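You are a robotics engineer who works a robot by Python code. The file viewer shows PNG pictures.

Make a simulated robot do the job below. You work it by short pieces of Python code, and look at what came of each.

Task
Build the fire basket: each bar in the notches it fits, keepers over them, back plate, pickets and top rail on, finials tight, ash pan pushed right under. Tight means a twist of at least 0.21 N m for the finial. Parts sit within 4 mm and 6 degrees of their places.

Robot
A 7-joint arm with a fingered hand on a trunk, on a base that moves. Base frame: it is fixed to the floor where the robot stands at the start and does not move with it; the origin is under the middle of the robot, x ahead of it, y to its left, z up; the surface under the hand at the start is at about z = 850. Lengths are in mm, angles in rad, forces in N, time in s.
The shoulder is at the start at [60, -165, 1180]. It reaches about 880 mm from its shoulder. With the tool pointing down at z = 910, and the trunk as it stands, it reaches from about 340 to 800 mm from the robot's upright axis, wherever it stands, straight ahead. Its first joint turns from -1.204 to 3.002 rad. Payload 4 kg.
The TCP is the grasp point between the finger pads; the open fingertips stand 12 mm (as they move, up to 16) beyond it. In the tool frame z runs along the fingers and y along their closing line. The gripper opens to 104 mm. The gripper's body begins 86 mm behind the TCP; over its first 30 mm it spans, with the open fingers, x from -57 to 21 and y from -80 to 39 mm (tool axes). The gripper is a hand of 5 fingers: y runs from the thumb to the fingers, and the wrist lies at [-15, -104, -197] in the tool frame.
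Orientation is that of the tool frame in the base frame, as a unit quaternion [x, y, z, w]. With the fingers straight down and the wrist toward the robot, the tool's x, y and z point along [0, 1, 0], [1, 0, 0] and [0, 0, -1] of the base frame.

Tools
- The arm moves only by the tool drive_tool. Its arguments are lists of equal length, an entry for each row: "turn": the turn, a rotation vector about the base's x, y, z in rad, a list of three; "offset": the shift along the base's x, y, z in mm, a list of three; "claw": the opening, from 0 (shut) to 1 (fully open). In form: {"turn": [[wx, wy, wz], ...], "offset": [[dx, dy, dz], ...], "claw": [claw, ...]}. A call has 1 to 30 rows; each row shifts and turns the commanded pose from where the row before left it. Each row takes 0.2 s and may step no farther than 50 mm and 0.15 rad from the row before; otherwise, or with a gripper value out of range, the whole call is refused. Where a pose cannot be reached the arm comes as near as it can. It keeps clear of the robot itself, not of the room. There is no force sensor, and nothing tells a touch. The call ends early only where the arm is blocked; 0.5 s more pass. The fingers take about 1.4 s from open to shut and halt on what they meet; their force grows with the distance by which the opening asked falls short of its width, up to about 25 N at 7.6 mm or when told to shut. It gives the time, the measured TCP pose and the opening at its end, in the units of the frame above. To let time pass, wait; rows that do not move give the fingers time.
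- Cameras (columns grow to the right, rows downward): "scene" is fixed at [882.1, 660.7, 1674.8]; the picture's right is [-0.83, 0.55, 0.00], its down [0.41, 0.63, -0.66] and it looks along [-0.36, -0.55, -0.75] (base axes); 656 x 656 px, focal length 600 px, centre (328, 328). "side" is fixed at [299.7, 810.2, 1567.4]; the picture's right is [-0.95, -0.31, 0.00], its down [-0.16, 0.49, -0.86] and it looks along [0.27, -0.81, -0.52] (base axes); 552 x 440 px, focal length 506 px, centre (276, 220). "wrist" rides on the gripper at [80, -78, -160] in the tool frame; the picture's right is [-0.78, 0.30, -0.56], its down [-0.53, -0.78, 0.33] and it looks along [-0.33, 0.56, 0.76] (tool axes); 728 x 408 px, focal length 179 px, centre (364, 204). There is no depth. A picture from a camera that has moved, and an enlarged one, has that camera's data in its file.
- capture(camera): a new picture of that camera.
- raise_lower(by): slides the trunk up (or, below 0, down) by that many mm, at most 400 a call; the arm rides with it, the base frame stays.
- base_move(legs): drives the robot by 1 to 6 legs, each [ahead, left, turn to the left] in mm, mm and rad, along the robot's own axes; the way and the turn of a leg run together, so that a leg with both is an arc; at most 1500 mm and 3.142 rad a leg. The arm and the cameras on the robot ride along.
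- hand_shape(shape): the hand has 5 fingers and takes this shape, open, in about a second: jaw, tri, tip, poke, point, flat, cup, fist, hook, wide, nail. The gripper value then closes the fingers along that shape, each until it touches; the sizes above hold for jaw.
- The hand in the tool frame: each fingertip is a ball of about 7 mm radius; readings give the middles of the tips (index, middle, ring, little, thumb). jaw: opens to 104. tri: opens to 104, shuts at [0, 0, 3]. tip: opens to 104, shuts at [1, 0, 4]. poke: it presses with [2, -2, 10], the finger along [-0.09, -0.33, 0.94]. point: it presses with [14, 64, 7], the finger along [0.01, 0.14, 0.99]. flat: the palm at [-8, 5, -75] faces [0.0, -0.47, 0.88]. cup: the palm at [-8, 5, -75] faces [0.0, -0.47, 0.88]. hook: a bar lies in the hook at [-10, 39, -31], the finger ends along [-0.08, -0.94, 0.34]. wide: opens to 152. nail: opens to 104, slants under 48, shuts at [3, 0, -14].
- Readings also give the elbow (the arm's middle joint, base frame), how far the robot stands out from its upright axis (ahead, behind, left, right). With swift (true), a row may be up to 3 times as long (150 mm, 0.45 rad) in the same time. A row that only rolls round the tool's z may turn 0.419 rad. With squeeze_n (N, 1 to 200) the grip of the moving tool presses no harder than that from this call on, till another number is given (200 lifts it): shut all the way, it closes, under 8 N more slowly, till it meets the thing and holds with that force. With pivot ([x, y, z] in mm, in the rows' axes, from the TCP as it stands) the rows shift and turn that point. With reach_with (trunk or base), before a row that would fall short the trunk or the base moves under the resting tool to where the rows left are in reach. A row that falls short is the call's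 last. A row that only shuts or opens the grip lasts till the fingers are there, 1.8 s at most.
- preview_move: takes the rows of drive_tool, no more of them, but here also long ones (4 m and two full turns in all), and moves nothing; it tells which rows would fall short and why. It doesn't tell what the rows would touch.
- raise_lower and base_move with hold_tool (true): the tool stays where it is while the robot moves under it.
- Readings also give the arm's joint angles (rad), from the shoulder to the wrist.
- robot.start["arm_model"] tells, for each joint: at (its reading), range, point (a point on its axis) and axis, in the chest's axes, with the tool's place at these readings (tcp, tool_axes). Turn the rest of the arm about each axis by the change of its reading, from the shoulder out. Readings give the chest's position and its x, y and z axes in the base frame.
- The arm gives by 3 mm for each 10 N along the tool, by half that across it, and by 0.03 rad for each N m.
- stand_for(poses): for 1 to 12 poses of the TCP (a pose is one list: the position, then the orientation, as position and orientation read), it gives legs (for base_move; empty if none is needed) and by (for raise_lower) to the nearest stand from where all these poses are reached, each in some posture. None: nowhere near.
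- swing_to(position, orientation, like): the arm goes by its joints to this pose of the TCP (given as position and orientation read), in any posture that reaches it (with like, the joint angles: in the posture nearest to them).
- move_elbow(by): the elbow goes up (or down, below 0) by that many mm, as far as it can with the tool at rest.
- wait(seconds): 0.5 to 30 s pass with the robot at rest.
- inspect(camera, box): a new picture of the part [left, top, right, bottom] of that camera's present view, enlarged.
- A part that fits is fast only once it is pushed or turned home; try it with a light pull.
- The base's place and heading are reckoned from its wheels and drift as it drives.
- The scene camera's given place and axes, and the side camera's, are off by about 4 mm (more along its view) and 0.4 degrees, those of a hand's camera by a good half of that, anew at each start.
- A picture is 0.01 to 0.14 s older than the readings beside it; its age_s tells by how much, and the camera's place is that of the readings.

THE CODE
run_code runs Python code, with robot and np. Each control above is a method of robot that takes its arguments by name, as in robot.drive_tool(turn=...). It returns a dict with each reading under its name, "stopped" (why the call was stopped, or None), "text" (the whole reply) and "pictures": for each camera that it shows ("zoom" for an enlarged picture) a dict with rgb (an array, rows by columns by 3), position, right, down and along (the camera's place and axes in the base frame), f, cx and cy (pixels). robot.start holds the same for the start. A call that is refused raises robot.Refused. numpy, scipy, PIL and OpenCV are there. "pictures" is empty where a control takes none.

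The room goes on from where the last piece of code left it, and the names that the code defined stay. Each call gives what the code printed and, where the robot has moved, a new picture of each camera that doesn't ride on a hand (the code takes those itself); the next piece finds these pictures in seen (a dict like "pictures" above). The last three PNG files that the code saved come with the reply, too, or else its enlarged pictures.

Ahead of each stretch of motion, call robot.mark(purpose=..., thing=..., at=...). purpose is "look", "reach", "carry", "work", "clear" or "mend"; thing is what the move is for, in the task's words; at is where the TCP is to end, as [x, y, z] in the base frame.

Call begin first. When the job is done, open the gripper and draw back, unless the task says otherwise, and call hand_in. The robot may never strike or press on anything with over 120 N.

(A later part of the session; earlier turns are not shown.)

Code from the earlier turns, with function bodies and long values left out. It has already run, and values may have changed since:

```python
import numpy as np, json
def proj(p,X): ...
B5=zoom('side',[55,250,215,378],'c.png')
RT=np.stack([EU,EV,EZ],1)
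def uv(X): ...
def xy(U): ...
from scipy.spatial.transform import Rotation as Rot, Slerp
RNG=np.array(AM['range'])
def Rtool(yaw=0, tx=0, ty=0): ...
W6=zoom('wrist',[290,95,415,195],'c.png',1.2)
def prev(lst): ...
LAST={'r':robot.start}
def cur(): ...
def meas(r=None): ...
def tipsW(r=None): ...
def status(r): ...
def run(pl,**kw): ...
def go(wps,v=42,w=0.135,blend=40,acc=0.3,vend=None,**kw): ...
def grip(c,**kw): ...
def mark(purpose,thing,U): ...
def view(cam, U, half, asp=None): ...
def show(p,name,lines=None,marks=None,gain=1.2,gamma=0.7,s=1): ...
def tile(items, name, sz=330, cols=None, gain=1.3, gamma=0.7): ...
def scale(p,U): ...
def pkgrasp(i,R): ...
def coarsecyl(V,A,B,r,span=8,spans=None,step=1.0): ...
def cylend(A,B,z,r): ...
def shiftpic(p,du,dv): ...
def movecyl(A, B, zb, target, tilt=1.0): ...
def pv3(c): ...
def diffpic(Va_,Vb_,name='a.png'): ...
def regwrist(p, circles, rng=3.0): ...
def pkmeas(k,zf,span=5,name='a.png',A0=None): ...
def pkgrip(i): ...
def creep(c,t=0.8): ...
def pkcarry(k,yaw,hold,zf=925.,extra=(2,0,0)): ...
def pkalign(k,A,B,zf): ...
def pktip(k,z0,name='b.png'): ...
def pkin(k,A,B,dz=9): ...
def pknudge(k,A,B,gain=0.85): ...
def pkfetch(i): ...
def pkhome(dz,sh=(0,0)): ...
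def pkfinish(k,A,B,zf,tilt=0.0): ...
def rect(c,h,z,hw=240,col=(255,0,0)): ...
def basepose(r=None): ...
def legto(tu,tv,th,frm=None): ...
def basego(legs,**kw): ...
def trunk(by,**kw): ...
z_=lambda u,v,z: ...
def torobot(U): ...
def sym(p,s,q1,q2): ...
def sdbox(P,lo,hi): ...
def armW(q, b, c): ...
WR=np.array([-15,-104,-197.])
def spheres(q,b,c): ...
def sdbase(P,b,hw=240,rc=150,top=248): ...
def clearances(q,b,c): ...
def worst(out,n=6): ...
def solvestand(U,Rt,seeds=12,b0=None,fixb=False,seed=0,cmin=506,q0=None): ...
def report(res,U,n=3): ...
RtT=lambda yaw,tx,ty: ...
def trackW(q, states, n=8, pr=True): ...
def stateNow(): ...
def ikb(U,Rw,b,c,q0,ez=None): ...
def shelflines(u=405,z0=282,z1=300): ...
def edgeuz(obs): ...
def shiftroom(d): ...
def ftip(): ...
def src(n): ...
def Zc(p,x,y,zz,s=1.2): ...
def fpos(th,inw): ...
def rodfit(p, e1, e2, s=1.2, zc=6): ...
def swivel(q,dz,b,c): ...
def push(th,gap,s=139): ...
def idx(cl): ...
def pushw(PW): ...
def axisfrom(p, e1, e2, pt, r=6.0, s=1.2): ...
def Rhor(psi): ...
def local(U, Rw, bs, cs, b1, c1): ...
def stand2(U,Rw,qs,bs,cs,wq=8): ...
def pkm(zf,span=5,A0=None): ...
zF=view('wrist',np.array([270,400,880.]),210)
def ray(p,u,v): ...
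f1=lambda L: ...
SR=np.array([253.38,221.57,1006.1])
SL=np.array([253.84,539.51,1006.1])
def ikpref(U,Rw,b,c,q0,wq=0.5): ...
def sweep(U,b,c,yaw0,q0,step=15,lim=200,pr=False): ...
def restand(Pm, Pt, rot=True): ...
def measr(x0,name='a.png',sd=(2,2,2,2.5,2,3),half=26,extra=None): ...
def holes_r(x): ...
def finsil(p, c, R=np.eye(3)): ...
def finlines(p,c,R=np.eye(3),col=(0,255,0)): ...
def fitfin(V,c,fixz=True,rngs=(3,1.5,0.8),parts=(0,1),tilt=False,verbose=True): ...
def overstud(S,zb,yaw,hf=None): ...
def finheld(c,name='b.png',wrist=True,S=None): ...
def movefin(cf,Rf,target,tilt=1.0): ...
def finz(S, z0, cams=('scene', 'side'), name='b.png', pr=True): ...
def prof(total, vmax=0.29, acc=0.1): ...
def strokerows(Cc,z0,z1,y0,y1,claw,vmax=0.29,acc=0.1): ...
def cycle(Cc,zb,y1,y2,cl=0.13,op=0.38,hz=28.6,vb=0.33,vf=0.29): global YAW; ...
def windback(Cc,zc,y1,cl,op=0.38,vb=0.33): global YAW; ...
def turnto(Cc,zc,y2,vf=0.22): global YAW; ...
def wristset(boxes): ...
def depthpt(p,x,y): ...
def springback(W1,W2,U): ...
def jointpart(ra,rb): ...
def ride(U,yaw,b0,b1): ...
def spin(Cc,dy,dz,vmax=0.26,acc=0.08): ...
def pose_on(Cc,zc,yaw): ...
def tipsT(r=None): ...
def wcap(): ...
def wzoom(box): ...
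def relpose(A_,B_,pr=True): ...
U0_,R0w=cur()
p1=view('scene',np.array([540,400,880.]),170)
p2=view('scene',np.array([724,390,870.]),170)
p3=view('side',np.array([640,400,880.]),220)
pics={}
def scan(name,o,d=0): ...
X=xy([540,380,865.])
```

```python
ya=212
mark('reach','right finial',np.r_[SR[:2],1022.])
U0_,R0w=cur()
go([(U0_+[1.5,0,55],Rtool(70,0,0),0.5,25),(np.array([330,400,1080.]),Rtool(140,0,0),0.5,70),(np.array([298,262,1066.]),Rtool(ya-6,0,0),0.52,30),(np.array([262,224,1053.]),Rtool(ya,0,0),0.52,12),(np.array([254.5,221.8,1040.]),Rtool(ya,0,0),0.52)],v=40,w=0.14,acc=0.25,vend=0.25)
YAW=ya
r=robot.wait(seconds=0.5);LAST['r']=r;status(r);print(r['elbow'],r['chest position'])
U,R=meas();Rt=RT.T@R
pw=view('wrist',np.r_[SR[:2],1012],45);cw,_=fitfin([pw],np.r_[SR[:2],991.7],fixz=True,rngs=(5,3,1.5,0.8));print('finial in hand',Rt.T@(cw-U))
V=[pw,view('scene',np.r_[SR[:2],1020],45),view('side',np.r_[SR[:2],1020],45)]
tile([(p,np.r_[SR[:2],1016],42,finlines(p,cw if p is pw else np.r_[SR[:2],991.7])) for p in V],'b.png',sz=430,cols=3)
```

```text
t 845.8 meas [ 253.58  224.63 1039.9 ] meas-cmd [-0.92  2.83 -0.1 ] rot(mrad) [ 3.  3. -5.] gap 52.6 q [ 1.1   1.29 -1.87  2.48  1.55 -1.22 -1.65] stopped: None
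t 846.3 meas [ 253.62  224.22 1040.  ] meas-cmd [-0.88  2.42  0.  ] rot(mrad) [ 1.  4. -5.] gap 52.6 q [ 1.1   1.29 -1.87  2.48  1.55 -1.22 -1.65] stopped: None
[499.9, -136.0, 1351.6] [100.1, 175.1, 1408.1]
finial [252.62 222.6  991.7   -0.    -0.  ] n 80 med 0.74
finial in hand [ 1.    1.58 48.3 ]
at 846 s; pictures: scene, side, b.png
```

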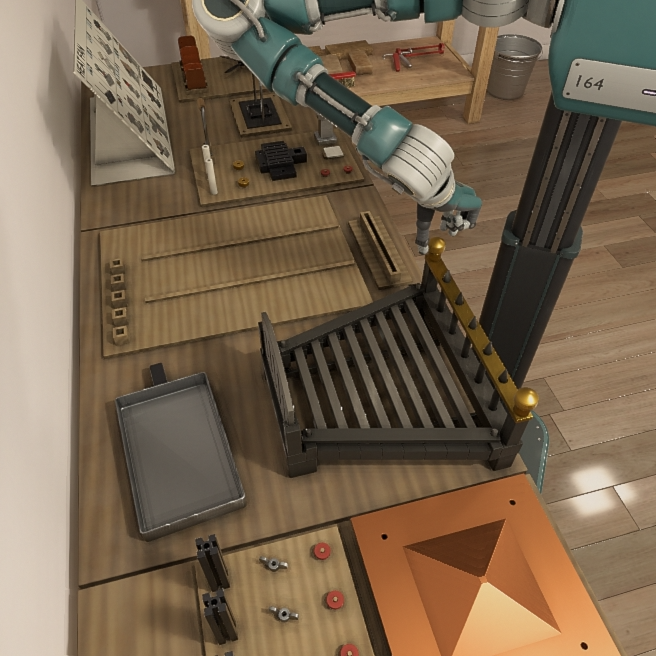

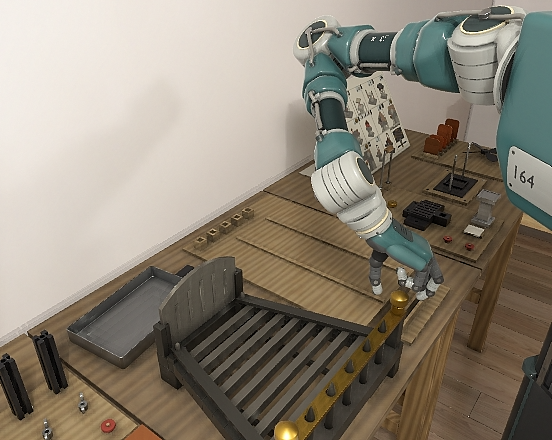

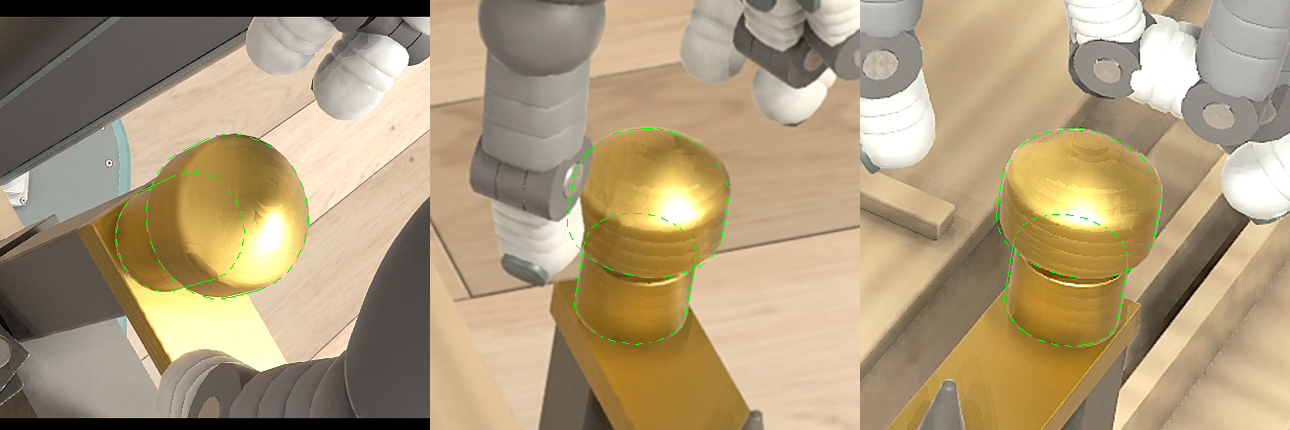

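```python
U,R=cur();Rt=RT.T@R
Un=np.r_[cw[:2],1022.0]+Rt@np.array([2.0,0.4,0])-np.array([-0.5,1.2,0])
go([(Un,R,0.38)],v=12)
U,R=meas();Rt=RT.T@R
pw=view('wrist',np.r_[SR[:2],1012],45);cw,_=fitfin([pw],cw,fixz=True,rngs=(3,1.5,0.8));hf=Rt.T@(cw-U);print('finial in hand',hf)
tile([(pw,np.r_[SR[:2],1016],42,finlines(pw,cw))],'b.png',sz=430,cols=1)
```

```text
t 847.9 meas [ 253.34  222.95 1021.8 ] meas-cmd [-0.5   3.45 -0.2 ] rot(mrad) [ 7.  2. -4.] gap 39.0 q [ 1.06  1.27 -1.89  2.44  1.51 -1.19 -1.67] stopped: None
finial [253.98 221.74 991.7   -0.    -0.  ] n 82 med 0.74
finial in hand [ 1.57  0.16 30.09]
at 848 s; pictures: scene, side, b.png
```

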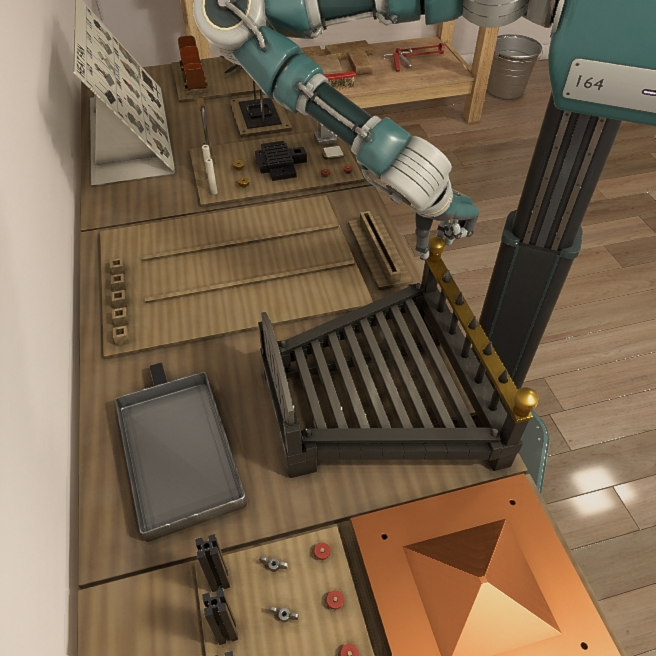

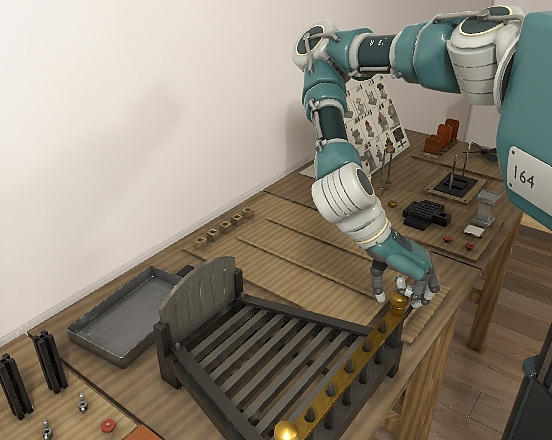

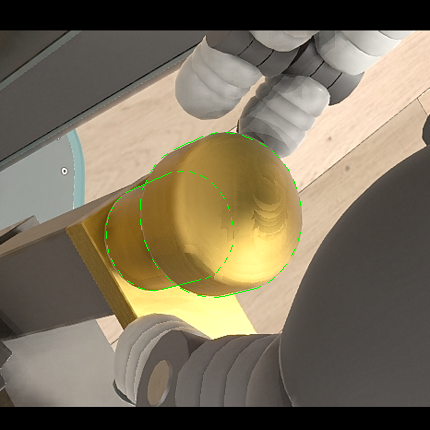

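```python
U,R=cur();Rt=RT.T@R;Un=U+Rt@np.array([2.7,0.5,0])
mark('work','right finial',Un)
r=run([((U+Un)/2,R,0.33),(Un,R,0.28),(Un,R,0.0)])
r=robot.wait(seconds=0.5);LAST['r']=r;status(r);print(tipsT(),r['joint angles'])
U,R=meas();Rt=RT.T@R
pw=view('wrist',np.r_[SR[:2],1012],45);cw,_=fitfin([pw],cw,fixz=True,rngs=(3,1.5,0.8));hf=Rt.T@(cw-U);print('finial in hand',hf)
Cc2=Un+Rt@np.array([-1.8,-0.3,0])
r=run(spin(Cc2,-22,0,0.09,0.05));YAW-=22
print(tipsT(),r['joint angles'])
WA=wcap();pw=view('wrist',np.r_[SR[:2],1012],40)
U,R=meas();Rt=RT.T@R;cw,_=fitfin([pw],cw,fixz=True,rngs=(3,1.5,0.8));print('finial in hand',Rt.T@(cw-U))
tile([(pw,np.r_[SR[:2],1012],38,finlines(pw,cw))],'b.png',sz=500,cols=1)
```

```text
t 849.1 meas [ 255.66  218.37 1021.  ] meas-cmd [ 0.82  1.43 -1.  ] rot(mrad) [ 3.  3. -7.] gap 26.8 q [ 1.06  1.28 -1.89  2.44  1.5  -1.19 -1.68] stopped: None
t 849.6 meas [ 255.6   218.55 1020.3 ] meas-cmd [ 0.75  1.61 -1.7 ] rot(mrad) [ 4.  5. -7.] gap 21.2 q [ 1.06  1.28 -1.89  2.44  1.5  -1.19 -1.67] stopped: None
[[8.9, 13.6, 2.9], [-8.2, 19.8, 3.9], [0.8, -17.4, 1.9]] [1.056, 1.279, -1.894, 2.445, 1.504, -1.185, -1.674]
finial [252.85 222.51 991.7   -0.    -0.  ] n 60 med 1.16
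finial in hand [-4.63  0.2  28.63]
t 851.3 meas [ 255.83  215.02 1020.8 ] meas-cmd [ 1.66 -1.79 -1.2 ] rot(mrad) [-3.  2. 16.] gap 19.5 q [ 1.    1.43 -1.88  2.46  1.51 -0.98 -1.52] stopped: None
[[8.7, 10.7, 2.9], [-8.2, 21.5, 4.0], [-5.9, -17.1, 2.3]] [1.002, 1.428, -1.878, 2.456, 1.515, -0.984, -1.525]
finial [252.51 222.85 991.7   -0.    -0.  ] n 69 med 1.18
finial in hand [-8.41  1.7  29.08]
at 851 s; pictures: scene, side, b.png
```

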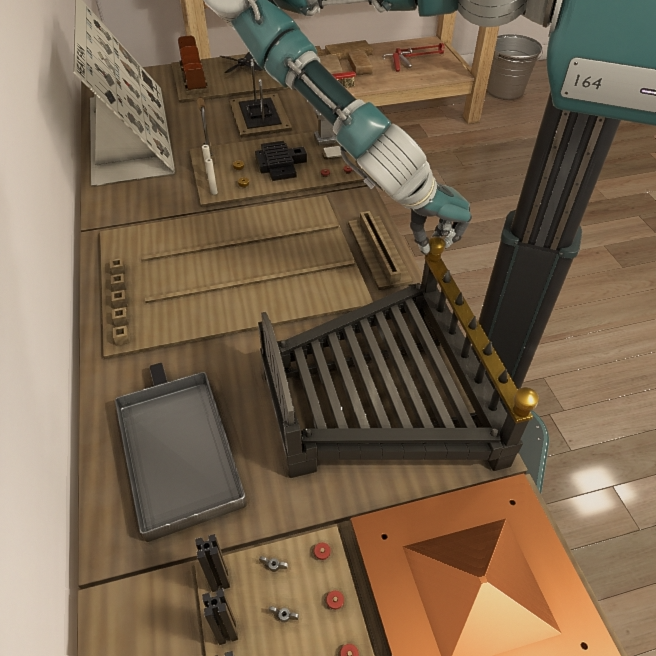

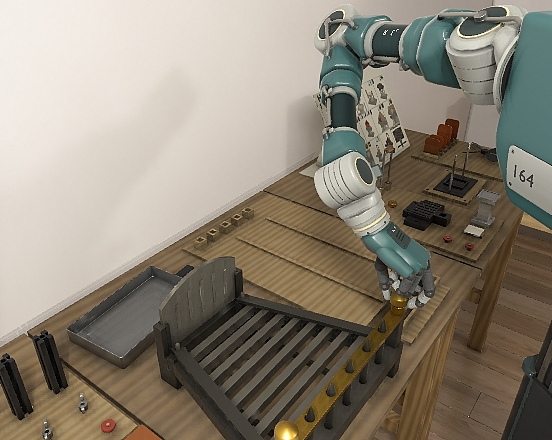

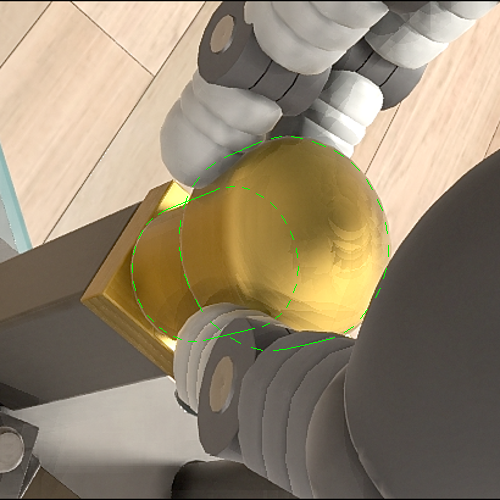

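```python
r=grip(0.45)
print(tipsT(),r['joint angles'])
WB=wcap()
try: relpose(WA,WB)
except Exception as e: print(e)
MA=np.array([WA['right'],WA['down'],WA['along']]);MB=np.array([WB['right'],WB['down'],WB['along']]);print((RT.T@Rot.from_matrix(MB.T@MA).as_rotvec()*1e3).round(1))
zz=finz(SR,991.8,cams=('scene','side'),name='a.png')
zz=finz(SL,991.8,cams=('scene','side'))
```

```text
t 853.0 meas [ 254.81  218.37 1020.  ] meas-cmd [ 0.64  1.57 -2.  ] rot(mrad) [ 4.  2. -2.] gap 47.3 q [ 1.    1.44 -1.88  2.46  1.51 -0.97 -1.52] stopped: None
[[9.5, 31.0, 4.5], [-7.9, 30.4, 4.2], [-0.0, -31.6, 3.0]] [0.998, 1.435, -1.876, 2.457, 1.513, -0.969, -1.524]
n 203 turn mrad [  7.53  -1.28 -16.57] +- [0.13 0.18 0.1 ] cam shift [-2.62  0.58 -0.47] read [-1.22 -0.2  -0.81] med 1.15
[  7.7   0.5 -15.2]
finial base z [991.87 991.18]
finial base z [992.38 992.27]
at 853 s; pictures: scene, side, a.png, b.png
```

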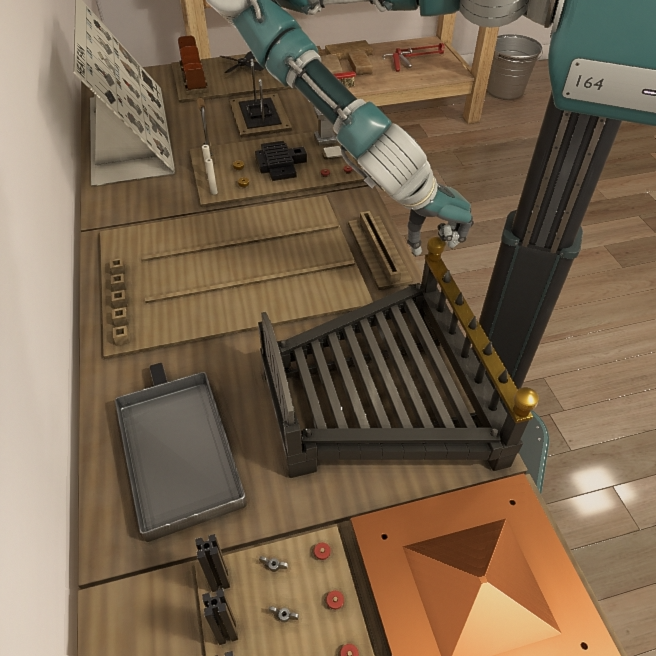

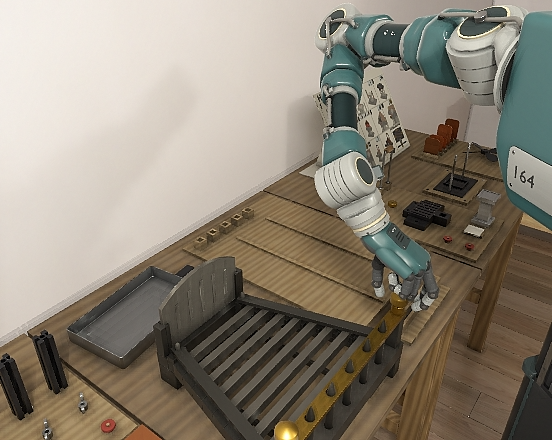

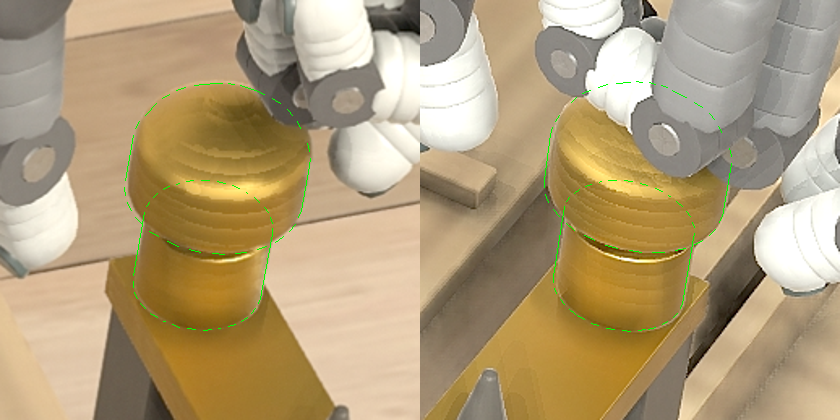

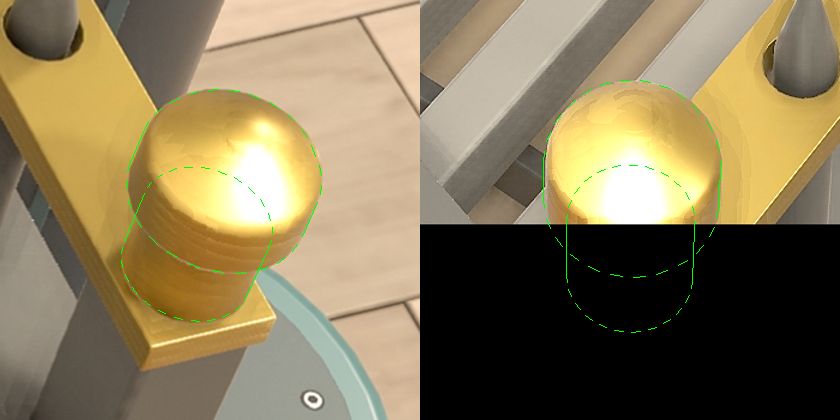

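```python
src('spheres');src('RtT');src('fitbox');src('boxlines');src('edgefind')
def RtP(yaw,tx,ty): return RtT(yaw,0,0)@Rot.from_euler('YX',[ty,tx],degrees=True).as_matrix()
U,R=meas();print(((tipsW()-U)@(RT.T@R)).round(1))
q0=np.array(LAST['r']['joint angles']);s0=stateNow();bB=s0[2];c=1410
tx,ty=26,-10
Gp=np.array([657.3,332,870.])
st=[s0,(np.array([262,224,1053.]),RtP(190,0,0),bB,c),(np.array([450,290,1090.]),RtP(187,12,-4),bB,c),(np.array([668,332,1070.]),RtP(186.2,tx,ty),bB,c),(Gp,RtP(186.2,tx,ty),bB,c),(Gp+[15,0,205],RtP(186.2,tx,ty),bB,c),
 (np.array([380,430,1075.]),RtP(138,tx,ty),bB,c),(np.array([45,452,1075.]),RtP(90,tx,ty),bB,c),(np.array([45,452,874.]),RtP(90,tx,ty),bB,c),(np.array([186,452,870.]),RtP(90,tx,ty),bB,c)]
Q=trackW(q0,st,n=6)
```

```text
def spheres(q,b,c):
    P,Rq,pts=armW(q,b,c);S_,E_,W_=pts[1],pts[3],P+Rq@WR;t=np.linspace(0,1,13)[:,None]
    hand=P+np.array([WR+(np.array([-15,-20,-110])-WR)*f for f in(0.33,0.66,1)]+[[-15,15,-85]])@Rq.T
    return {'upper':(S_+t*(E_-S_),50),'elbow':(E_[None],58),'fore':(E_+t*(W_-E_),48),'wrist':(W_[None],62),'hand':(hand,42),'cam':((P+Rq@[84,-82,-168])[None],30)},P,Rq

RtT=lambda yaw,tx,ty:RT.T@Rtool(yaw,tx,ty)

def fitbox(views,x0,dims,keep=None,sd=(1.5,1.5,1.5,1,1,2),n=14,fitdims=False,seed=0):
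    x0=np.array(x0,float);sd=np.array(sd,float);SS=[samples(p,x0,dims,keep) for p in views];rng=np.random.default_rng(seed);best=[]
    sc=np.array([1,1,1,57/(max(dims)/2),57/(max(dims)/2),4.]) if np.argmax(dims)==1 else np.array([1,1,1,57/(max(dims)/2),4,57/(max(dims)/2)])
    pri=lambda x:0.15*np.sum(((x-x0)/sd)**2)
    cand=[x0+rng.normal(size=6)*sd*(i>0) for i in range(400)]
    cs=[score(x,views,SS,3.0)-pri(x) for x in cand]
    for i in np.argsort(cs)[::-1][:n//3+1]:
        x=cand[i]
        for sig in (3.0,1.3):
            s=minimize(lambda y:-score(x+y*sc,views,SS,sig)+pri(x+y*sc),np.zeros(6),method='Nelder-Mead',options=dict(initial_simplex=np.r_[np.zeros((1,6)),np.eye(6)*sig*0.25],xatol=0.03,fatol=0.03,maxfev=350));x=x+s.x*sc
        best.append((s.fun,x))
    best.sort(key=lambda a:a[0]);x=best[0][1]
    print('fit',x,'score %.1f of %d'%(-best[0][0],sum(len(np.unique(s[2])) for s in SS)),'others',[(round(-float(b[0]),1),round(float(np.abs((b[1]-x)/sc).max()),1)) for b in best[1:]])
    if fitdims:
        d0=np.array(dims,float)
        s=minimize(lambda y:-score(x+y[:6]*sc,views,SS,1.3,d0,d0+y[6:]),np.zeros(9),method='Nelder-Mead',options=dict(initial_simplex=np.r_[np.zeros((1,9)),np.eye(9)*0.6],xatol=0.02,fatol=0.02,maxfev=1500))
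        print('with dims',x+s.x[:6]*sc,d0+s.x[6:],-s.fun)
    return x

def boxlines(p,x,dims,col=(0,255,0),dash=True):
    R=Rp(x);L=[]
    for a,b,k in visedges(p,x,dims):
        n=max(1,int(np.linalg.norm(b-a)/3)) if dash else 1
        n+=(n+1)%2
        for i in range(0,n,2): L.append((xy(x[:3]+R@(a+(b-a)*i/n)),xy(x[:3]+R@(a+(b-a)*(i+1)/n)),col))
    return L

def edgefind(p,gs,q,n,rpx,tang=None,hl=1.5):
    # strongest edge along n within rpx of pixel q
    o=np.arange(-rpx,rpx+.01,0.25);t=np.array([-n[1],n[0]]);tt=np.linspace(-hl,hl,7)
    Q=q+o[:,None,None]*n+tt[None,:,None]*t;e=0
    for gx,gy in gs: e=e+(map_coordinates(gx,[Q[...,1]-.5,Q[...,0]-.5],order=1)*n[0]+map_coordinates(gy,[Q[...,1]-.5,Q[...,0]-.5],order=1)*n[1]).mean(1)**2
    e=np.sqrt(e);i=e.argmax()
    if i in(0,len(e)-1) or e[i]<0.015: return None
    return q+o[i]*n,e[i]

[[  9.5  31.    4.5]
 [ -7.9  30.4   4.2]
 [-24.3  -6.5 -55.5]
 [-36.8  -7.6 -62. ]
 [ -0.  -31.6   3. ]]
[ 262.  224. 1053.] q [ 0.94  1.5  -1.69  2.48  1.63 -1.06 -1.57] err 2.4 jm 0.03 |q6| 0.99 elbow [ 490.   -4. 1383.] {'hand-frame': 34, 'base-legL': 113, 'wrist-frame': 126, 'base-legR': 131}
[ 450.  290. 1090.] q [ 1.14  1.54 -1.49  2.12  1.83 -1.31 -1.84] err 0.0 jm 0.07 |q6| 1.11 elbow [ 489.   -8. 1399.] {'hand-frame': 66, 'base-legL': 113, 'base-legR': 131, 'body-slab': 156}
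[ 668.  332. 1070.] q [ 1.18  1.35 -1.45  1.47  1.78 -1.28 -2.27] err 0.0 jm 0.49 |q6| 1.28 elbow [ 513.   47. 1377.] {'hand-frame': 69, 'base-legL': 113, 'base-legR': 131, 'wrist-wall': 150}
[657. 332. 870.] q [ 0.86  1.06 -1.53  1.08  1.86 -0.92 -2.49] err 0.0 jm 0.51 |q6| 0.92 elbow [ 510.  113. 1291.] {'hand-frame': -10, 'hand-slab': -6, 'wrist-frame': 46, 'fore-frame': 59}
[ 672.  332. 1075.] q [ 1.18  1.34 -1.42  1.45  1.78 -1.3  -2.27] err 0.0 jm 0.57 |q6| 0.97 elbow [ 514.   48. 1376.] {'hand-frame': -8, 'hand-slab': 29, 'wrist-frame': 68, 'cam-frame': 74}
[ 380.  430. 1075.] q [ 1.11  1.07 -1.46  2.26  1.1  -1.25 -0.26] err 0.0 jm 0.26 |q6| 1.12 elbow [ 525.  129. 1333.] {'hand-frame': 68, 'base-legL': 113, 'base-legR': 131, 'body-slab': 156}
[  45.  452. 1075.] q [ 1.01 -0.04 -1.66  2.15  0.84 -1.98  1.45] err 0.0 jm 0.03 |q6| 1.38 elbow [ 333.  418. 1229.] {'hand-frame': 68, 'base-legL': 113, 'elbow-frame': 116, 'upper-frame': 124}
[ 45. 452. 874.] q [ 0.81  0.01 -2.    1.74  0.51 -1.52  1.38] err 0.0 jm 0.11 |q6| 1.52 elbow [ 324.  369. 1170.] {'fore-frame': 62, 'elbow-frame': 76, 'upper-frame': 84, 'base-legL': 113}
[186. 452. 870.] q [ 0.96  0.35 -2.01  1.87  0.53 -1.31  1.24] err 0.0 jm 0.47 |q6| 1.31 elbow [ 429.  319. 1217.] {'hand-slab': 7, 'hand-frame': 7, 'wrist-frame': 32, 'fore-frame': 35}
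at 853 s; pictures: none, as the robot has not moved
```

```python
RP=lambda yaw,tx=26,ty=-10:RT@RtP(yaw,tx,ty)
W_=[(np.array([262,224,1053.]),RP(190,0,0)),(np.array([450,290,1090.]),RP(187,12,-4)),(np.array([668,332,1070.]),RP(186.2)),(Gp,RP(186.2)),(Gp+[15,0,205],RP(186.2)),(np.array([380,430,1075.]),RP(138)),(np.array([150,455,1060.]),RP(96)),(np.array([44,452,1048.]),RP(90)),(np.array([44,452,874.]),RP(90)),(np.array([186,452,870.]),RP(90))]
_=prev(W_)
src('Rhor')
# final push: finger axis given by plan angle phi and dip th, roll about the finger
def Rfinger(phi,th,roll,f=np.array([0.01,0.14,0.99])):
    d=np.array([np.cos(np.radians(th))*np.cos(np.radians(phi)),np.cos(np.radians(th))*np.sin(np.radians(phi)),-np.sin(np.radians(th))])
    up_=np.array([0,0,1.])-d*d[2];up_/=np.linalg.norm(up_);f=f/np.linalg.norm(f);yt=np.array([0,1.,0])-f*f[1];yt/=np.linalg.norm(yt)
    A_=np.array([np.cross(up_,d),up_,d]).T;B_=np.array([np.cross(yt,f),yt,f]).T
    return Rot.from_rotvec(d*np.radians(roll)).as_matrix()@A_@B_.T
PTIP=np.array([14,64,7.])-7*np.array([0.01,0.14,0.99])
qd=Q[-1];sd_=st[-1]
for phi in (0,25,45):
  for roll in (0,-60,60,-100,100):
    Rf=Rfinger(phi,32,roll);E_=np.array([249,379,871.])-Rf@PTIP
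    R1_=Rfinger(phi,65,roll);E1_=np.array([76,379,871.])-R1_@PTIP
    o=trackW(qd,[sd_,(E1_,R1_,bB,c),(E_,Rf,bB,c)],n=6,pr=False)
    res=[]
    for q,E2_ in zip(o,(E1_,E_)):
        cl,P_2,_=clearances(q,bB,c);res.append((round(float(np.linalg.norm(P_2-E2_)),1),q.round(1).tolist(),worst(cl,2)))
    print(phi,roll,'wrist',(E_+Rf@WR).round(0),res)
```

```text
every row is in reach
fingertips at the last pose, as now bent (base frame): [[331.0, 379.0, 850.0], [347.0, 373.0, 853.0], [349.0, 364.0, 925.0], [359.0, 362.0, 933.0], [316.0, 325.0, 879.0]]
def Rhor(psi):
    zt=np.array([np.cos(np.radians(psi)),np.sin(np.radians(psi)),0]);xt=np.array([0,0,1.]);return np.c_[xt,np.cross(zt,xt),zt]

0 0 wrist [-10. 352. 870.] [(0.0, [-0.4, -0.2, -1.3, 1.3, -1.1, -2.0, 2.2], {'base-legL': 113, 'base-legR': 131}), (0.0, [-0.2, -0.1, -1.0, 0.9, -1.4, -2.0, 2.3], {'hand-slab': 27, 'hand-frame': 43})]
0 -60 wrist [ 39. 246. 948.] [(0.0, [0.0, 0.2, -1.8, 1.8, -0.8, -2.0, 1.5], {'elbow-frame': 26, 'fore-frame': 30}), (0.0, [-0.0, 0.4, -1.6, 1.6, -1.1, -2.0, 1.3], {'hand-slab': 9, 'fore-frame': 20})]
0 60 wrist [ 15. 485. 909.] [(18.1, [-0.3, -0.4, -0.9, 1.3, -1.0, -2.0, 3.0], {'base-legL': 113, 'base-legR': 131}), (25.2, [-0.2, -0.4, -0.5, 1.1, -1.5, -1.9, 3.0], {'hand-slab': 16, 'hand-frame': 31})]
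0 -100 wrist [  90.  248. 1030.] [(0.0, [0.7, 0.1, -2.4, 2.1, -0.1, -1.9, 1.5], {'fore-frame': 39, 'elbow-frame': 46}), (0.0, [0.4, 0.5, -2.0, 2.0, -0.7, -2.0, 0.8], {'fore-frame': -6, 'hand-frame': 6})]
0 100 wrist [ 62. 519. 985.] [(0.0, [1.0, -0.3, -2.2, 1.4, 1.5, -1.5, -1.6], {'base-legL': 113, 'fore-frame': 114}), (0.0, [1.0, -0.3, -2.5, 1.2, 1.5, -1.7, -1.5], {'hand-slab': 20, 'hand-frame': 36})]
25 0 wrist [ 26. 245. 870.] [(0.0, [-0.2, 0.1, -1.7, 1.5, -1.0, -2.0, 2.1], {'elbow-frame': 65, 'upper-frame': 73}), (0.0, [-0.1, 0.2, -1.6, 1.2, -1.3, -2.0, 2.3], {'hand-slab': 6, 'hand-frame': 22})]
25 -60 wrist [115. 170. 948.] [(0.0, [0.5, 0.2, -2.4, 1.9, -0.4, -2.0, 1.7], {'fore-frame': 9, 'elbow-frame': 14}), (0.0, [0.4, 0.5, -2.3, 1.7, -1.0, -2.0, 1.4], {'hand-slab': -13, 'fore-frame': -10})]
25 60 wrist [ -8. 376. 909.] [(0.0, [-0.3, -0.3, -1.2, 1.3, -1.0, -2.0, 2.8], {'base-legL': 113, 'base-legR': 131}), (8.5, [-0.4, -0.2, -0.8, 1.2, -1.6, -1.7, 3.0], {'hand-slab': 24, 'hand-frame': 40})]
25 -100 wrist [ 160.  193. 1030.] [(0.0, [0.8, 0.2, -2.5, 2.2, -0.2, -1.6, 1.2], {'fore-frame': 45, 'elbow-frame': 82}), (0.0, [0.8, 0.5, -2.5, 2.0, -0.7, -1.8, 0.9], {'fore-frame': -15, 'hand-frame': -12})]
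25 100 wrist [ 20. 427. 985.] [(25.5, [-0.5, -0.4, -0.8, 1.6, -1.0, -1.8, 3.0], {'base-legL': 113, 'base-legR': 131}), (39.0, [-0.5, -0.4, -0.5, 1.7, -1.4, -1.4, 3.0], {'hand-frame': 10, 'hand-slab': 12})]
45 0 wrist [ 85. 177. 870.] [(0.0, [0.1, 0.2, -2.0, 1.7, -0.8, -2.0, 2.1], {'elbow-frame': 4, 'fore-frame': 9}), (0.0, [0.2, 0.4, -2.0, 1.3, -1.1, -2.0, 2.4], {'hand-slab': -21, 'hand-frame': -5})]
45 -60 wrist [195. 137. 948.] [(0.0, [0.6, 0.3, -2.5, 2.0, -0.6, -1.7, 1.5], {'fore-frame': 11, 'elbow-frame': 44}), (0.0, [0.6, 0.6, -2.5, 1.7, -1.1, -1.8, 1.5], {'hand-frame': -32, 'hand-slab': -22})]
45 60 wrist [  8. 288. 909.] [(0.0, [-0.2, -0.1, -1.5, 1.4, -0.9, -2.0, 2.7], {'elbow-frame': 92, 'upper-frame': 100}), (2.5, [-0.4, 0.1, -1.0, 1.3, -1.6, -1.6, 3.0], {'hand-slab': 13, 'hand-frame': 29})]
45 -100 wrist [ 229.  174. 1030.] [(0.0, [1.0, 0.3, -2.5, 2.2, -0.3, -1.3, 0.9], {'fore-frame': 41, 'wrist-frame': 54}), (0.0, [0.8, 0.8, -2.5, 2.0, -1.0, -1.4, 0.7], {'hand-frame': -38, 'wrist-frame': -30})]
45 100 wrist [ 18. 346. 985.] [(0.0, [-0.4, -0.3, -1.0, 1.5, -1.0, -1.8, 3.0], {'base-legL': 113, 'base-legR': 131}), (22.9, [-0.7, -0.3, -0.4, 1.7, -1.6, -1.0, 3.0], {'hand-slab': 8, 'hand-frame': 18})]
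at 853 s; pictures: scene, side
```

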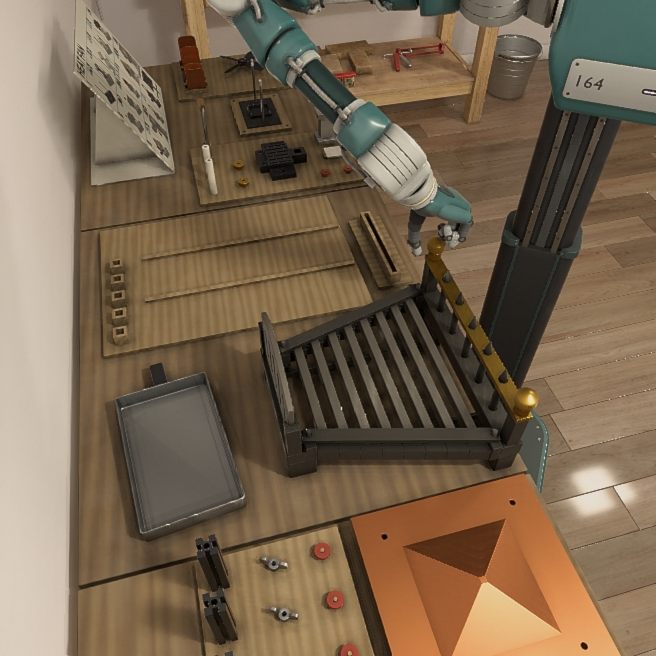

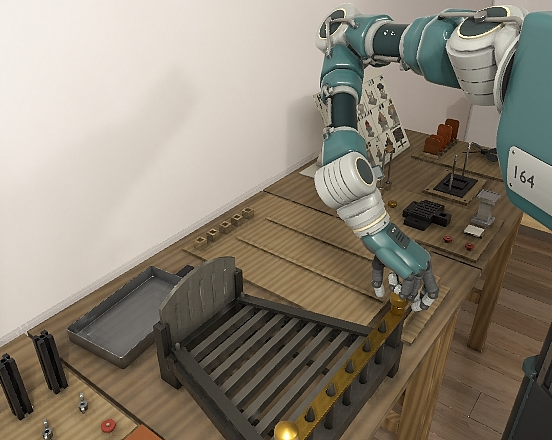

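```python
import itertools,time as _t
t0=_t.time();res=[]
qL=Q[4]
def evalstand(bC,ch=1410,phi=-15,roll=-90,th=22,pr=False):
    Ua=np.array([640,340,1075.]);Ur,yr=ride(Ua,180,bB,bC)
    Rf=Rfinger(phi,th,roll);E_=np.array([249,379,871.])-Rf@PTIP;R1_=Rfinger(phi,th+15,roll);E1_=np.array([74,379,871.])-R1_@PTIP
    S_=[(Ua,RtP(180,26,-10),bB,c),(Ur,RtP(yr,26,-10),bC,c),(np.array([44,452,1055.]),RtP(90,26,-10),bC,ch),(np.array([44,452,874.]),RtP(90,26,-10),bC,ch),(np.array([186,452,870.]),RtP(90,26,-10),bC,ch),(E1_,R1_,bC,ch),(E_,Rf,bC,ch)]
    o=trackW(qL,S_,n=3 if not pr else 6,pr=pr);m=[];cl=[]
    for q,s_ in zip(o[1:],S_[2:]):
        cc,P_2,_=clearances(q,bC,ch);m.append(np.minimum(q-RNG[:,0],RNG[:,1]-q).min()-np.linalg.norm(P_2-s_[0])*0.05-max(0,0.45-abs(q[5])));cl.append(min(v for k,v in cc.items() if k.split('-')[0] in('fore','elbow','upper','wrist')))
    return min(m),min(cl),Ur.round(0)
for u_,v_,h_ in itertools.product((-150,-230,-300),(200,290),(25,40,55)):
    if _t.time()-t0>100: break
    print((u_,v_,h_),*[np.round(a,2) for a in evalstand(np.array([u_,v_,h_],float))])
print(_t.time()-t0)
```

```text
(-150, 200, 25) 0.07 32.24 [ 445.    9. 1075.]
(-150, 200, 40) 0.03 32.24 [ 474.  169. 1075.]
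(-150, 200, 55) 0.03 32.24 [ 461.  332. 1075.]
(-150, 290, 25) 0.12 32.24 [ 445.   99. 1075.]
(-150, 290, 40) 0.03 32.24 [ 474.  259. 1075.]
(-150, 290, 55) -0.35 32.24 [ 461.  422. 1075.]
(-230, 200, 25) 0.27 32.24 [ 365.    9. 1075.]
(-230, 200, 40) 0.15 32.24 [ 394.  169. 1075.]
(-230, 200, 55) 0.03 32.24 [ 381.  332. 1075.]
(-230, 290, 25) 0.3 32.24 [ 365.   99. 1075.]
(-230, 290, 40) 0.17 32.24 [ 394.  259. 1075.]
(-230, 290, 55) 0.04 32.24 [ 381.  422. 1075.]
(-300, 200, 25) 0.46 32.24 [ 295.    9. 1075.]
(-300, 200, 40) 0.34 32.24 [ 324.  169. 1075.]
(-300, 200, 55) 0.22 32.24 [ 311.  332. 1075.]
(-300, 290, 25) 0.43 32.24 [ 295.   99. 1075.]
(-300, 290, 40) 0.28 32.24 [ 324.  259. 1075.]
(-300, 290, 55) 0.14 32.24 [ 311.  422. 1075.]
10.490749597549438
at 853 s; pictures: none, as the robot has not moved
```

```python
for bC in ([-290,300,38.],[-300,360,25.]):
    for ch in (1410,1300):
        print(bC,ch,legto(*bC));print(evalstand(np.array(bC),ch=ch,pr=True))
print(LAST['r']['stands out'])
```

```text
[-290, 300, 38.0] 1410 [-156.78082496038718, 291.5589817185878, -0.28995536240075814]
[ 333.  247. 1075.] q [ 1.17  1.38 -1.43  1.59  1.75 -1.24 -2.06] err 0.0 jm 0.77 |q6| 1.23 elbow [ 122.   -5. 1379.] {'hand-frame': 68, 'base-legL': 134, 'cam-frame': 179, 'base-legR': 188}
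[  44.  452. 1055.] q [ 1.01  0.79 -1.45  2.26  0.85 -1.52  0.52] err 0.0 jm 0.25 |q6| 1.08 elbow [ 167.  160. 1278.] {'hand-frame': 65, 'cam-frame': 177, 'wrist-frame': 192, 'hand-slab': 194}
[ 44. 452. 874.] q [ 0.76  0.69 -1.62  1.86  0.52 -1.16  0.49] err 0.0 jm 0.30 |q6| 1.16 elbow [ 129.  165. 1209.] {'hand-slab': 138, 'hand-frame': 149, 'elbow-frame': 151, 'fore-frame': 151}
[186. 452. 870.] q [ 0.88  0.74 -1.57  1.54  0.82 -0.93  0.12] err 0.0 jm 0.69 |q6| 0.93 elbow [ 150.  162. 1243.] {'hand-slab': 7, 'hand-frame': 7, 'wrist-frame': 32, 'fore-frame': 46}
[ 59. 318. 888.] q [ 0.34  0.82 -1.77  1.98 -0.71 -1.63  0.9 ] err 0.0 jm 0.38 |q6| 0.99 elbow [  64.   69. 1177.] {'hand-slab': 33, 'hand-frame': 37, 'wrist-frame': 75, 'fore-frame': 89}
[230. 320. 887.] q [ 0.51  0.87 -1.71  1.67 -0.71 -1.42  0.91] err 0.0 jm 0.41 |q6| 1.42 elbow [  98.   80. 1205.] {'hand-slab': 18, 'hand-frame': 28, 'hand-apron': 96, 'fore-frame': 137}
(np.float64(0.25272498257804477), np.float64(32.24199488212194), array([ 333.,  247., 1075.]))
[-290, 300, 38.0] 1300 [-156.78082496038718, 291.5589817185878, -0.28995536240075814]
[ 333.  247. 1075.] q [ 1.17  1.38 -1.43  1.59  1.75 -1.24 -2.06] err 0.0 jm 0.77 |q6| 1.23 elbow [ 122.   -5. 1379.] {'hand-frame': 68, 'base-legL': 134, 'cam-frame': 179, 'base-legR': 188}
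[  44.  452. 1055.] q [ 1.31  0.8  -1.38  2.36  1.19 -1.64  0.59] err 0.0 jm 0.16 |q6| 1.17 elbow [ 190.  176. 1239.] {'hand-frame': 65, 'elbow-frame': 153, 'upper-frame': 161, 'fore-frame': 163}
[ 44. 452. 874.] q [ 0.99  0.77 -1.64  2.14  0.71 -1.34  0.56] err 0.0 jm 0.17 |q6| 1.34 elbow [ 163.  165. 1158.] {'elbow-frame': 91, 'fore-frame': 98, 'upper-frame': 99, 'hand-slab': 138}
[186. 452. 870.] q [ 1.08  0.87 -1.58  1.81  0.95 -1.11  0.15] err 0.0 jm 0.42 |q6| 1.11 elbow [ 172.  140. 1191.] {'hand-slab': 7, 'hand-frame': 7, 'wrist-frame': 32, 'fore-frame': 46}
[ 59. 318. 888.] q [ 0.59  0.92 -1.94  2.36 -0.61 -1.85  0.8 ] err 0.0 jm 0.14 |q6| 1.17 elbow [ 108.   74. 1112.] {'hand-slab': 33, 'hand-frame': 37, 'wrist-frame': 75, 'fore-frame': 88}
[230. 320. 887.] q [ 0.78  1.05 -1.88  2.06 -0.58 -1.55  0.79] err 0.0 jm 0.19 |q6| 1.55 elbow [ 132.   58. 1166.] {'hand-slab': 18, 'hand-frame': 28, 'hand-apron': 96, 'fore-frame': 117}
(np.float64(0.15285103607723807), np.float64(32.24193332584002), array([ 333.,  247., 1075.]))
[-300, 360, 25.0] 1410 [-159.15356693023907, 327.10839385480546, -0.516848165160021]
[ 295.  169. 1075.] q [ 1.17  1.38 -1.43  1.59  1.75 -1.24 -2.06] err 0.0 jm 0.77 |q6| 1.21 elbow [  33.  -30. 1379.] {'hand-frame': 68, 'base-legL': 129, 'cam-frame': 179, 'wrist-frame': 199}
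[  44.  452. 1055.] q [ 1.01  0.73 -1.47  2.26  0.85 -1.5   0.35] err 0.0 jm 0.25 |q6| 1.09 elbow [ 118.  139. 1272.] {'hand-frame': 67, 'wrist-frame': 195, 'hand-slab': 196, 'cam-frame': 197}
[ 44. 452. 874.] q [ 0.76  0.64 -1.64  1.86  0.53 -1.14  0.31] err 0.0 jm 0.30 |q6| 1.14 elbow [  78.  148. 1203.] {'hand-slab': 138, 'hand-frame': 149, 'wrist-frame': 164, 'fore-frame': 172}
[186. 452. 870.] q [ 0.9   0.63 -1.58  1.5   0.85 -0.94 -0.07] err 0.0 jm 0.70 |q6| 0.94 elbow [ 103.  163. 1233.] {'hand-slab': 7, 'hand-frame': 7, 'wrist-frame': 32, 'fore-frame': 46}
[ 59. 318. 888.] q [ 0.3   0.9  -1.7   1.99 -0.82 -1.37  0.8 ] err 0.0 jm 0.51 |q6| 0.96 elbow [ -11.   34. 1192.] {'hand-slab': 33, 'hand-frame': 37, 'wrist-frame': 75, 'fore-frame': 89}
[230. 320. 887.] q [ 0.49  0.85 -1.62  1.63 -0.85 -1.19  0.84] err 0.0 jm 0.57 |q6| 1.19 elbow [  25.   63. 1199.] {'hand-slab': 18, 'hand-frame': 28, 'hand-apron': 96, 'hand-legL': 140}
(np.float64(0.2497306371646118), np.float64(32.242017050903144), array([ 295.,  169., 1075.]))
[-300, 360, 25.0] 1300 [-159.15356693023907, 327.10839385480546, -0.516848165160021]
[ 295.  169. 1075.] q [ 1.17  1.38 -1.43  1.59  1.75 -1.24 -2.06] err 0.0 jm 0.77 |q6| 1.21 elbow [  33.  -30. 1379.] {'hand-frame': 68, 'base-legL': 129, 'cam-frame': 179, 'wrist-frame': 199}
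[  44.  452. 1055.] q [ 1.31  0.73 -1.4   2.36  1.2  -1.61  0.43] err 0.0 jm 0.15 |q6| 1.18 elbow [ 146.  153. 1237.] {'hand-frame': 67, 'elbow-frame': 169, 'upper-frame': 177, 'fore-frame': 179}
[ 44. 452. 874.] q [ 1.    0.71 -1.66  2.14  0.72 -1.31  0.39] err 0.0 jm 0.17 |q6| 1.31 elbow [ 115.  143. 1152.] {'elbow-frame': 122, 'fore-frame': 128, 'upper-frame': 130, 'hand-slab': 138}
[186. 452. 870.] q [ 1.1   0.75 -1.59  1.77  0.98 -1.12 -0.01] err 0.0 jm 0.43 |q6| 1.12 elbow [ 126.  139. 1181.] {'hand-slab': 7, 'hand-frame': 7, 'wrist-frame': 32, 'fore-frame': 46}
[ 59. 318. 888.] q [ 0.56  1.03 -1.88  2.36 -0.7  -1.57  0.68] err 0.0 jm 0.15 |q6| 1.14 elbow [  28.   22. 1134.] {'hand-slab': 33, 'hand-frame': 37, 'wrist-frame': 75, 'fore-frame': 89}
[230. 320. 887.] q [ 0.75  1.04 -1.78  2.01 -0.66 -1.31  0.69] err 0.0 jm 0.19 |q6| 1.31 elbow [  56.   33. 1159.] {'hand-slab': 18, 'hand-frame': 28, 'hand-apron': 96, 'hand-legL': 140}
(np.float64(0.1488504954707609), np.float64(32.241945889967724), array([ 295.,  169., 1075.]))
[286.0, 240.0, 240.0, 572.0]
at 853 s; pictures: none, as the robot has not moved
```

```python
PD=np.array([147.2,239.,30.])
def panR(x): return Rot.from_euler('z',x[5],degrees=True).as_matrix()@Rot.from_euler('XY',x[3:5],degrees=True).as_matrix()
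def panedges(D=None):
    D=PD if D is None else D;a,b,h=D[0]/2,D[1]/2,D[2];r=6
    E=[]
    for s in(-1,1):
        E.append(([s*a,-b+r,h],[s*a,b-r,h],[s,0,0]));E.append(([-a+r,s*b,h],[a-r,s*b,h],[0,s,0]))
    return E
def panlines(x,D=None,col=(0,255,0),bottom=False):
    # x: bottom centre u,v,z, tilt x, tilt y, yaw (deg); handle toward local -y
    R=panR(x);L=[];D=PD if D is None else D
    EE=[(e[0],e[1]) for e in panedges(D)]+[([s*10.5,-D[1]/2,25.5],[s*10.5,-D[1]/2-45,25.5]) for s in(-1,1)]+[([-10.5,-D[1]/2-45,25.5],[10.5,-D[1]/2-45,25.5])]
    if bottom: EE+=[(np.array(e[0])*[1,1,0],np.array(e[1])*[1,1,0]) for e in panedges(D)]
    for a,b in EE:
        a=np.array(a,float);b=np.array(b,float);n=max(1,int(np.linalg.norm(b-a)/4))|1
        for i in range(0,n,2): L.append((xy(x[:3]+R@(a+(b-a)*i/n)),xy(x[:3]+R@(a+(b-a)*(i+1)/n)),col))
    return L
XPAN=np.array([723.8,400.9,851.5,0,0,6.2])
V=[view('scene',XPAN[:3]+[0,-10,20],175),view('side',XPAN[:3]+[0,-10,20],190)]
show(V[0],'a.png',lines=panlines(XPAN),s=1.8,gain=1.1,gamma=0.9);show(V[1],'b.png',lines=panlines(XPAN),s=2.2,gain=1.1,gamma=0.9)
```

```text
at 853 s; pictures: a.png, b.png
```

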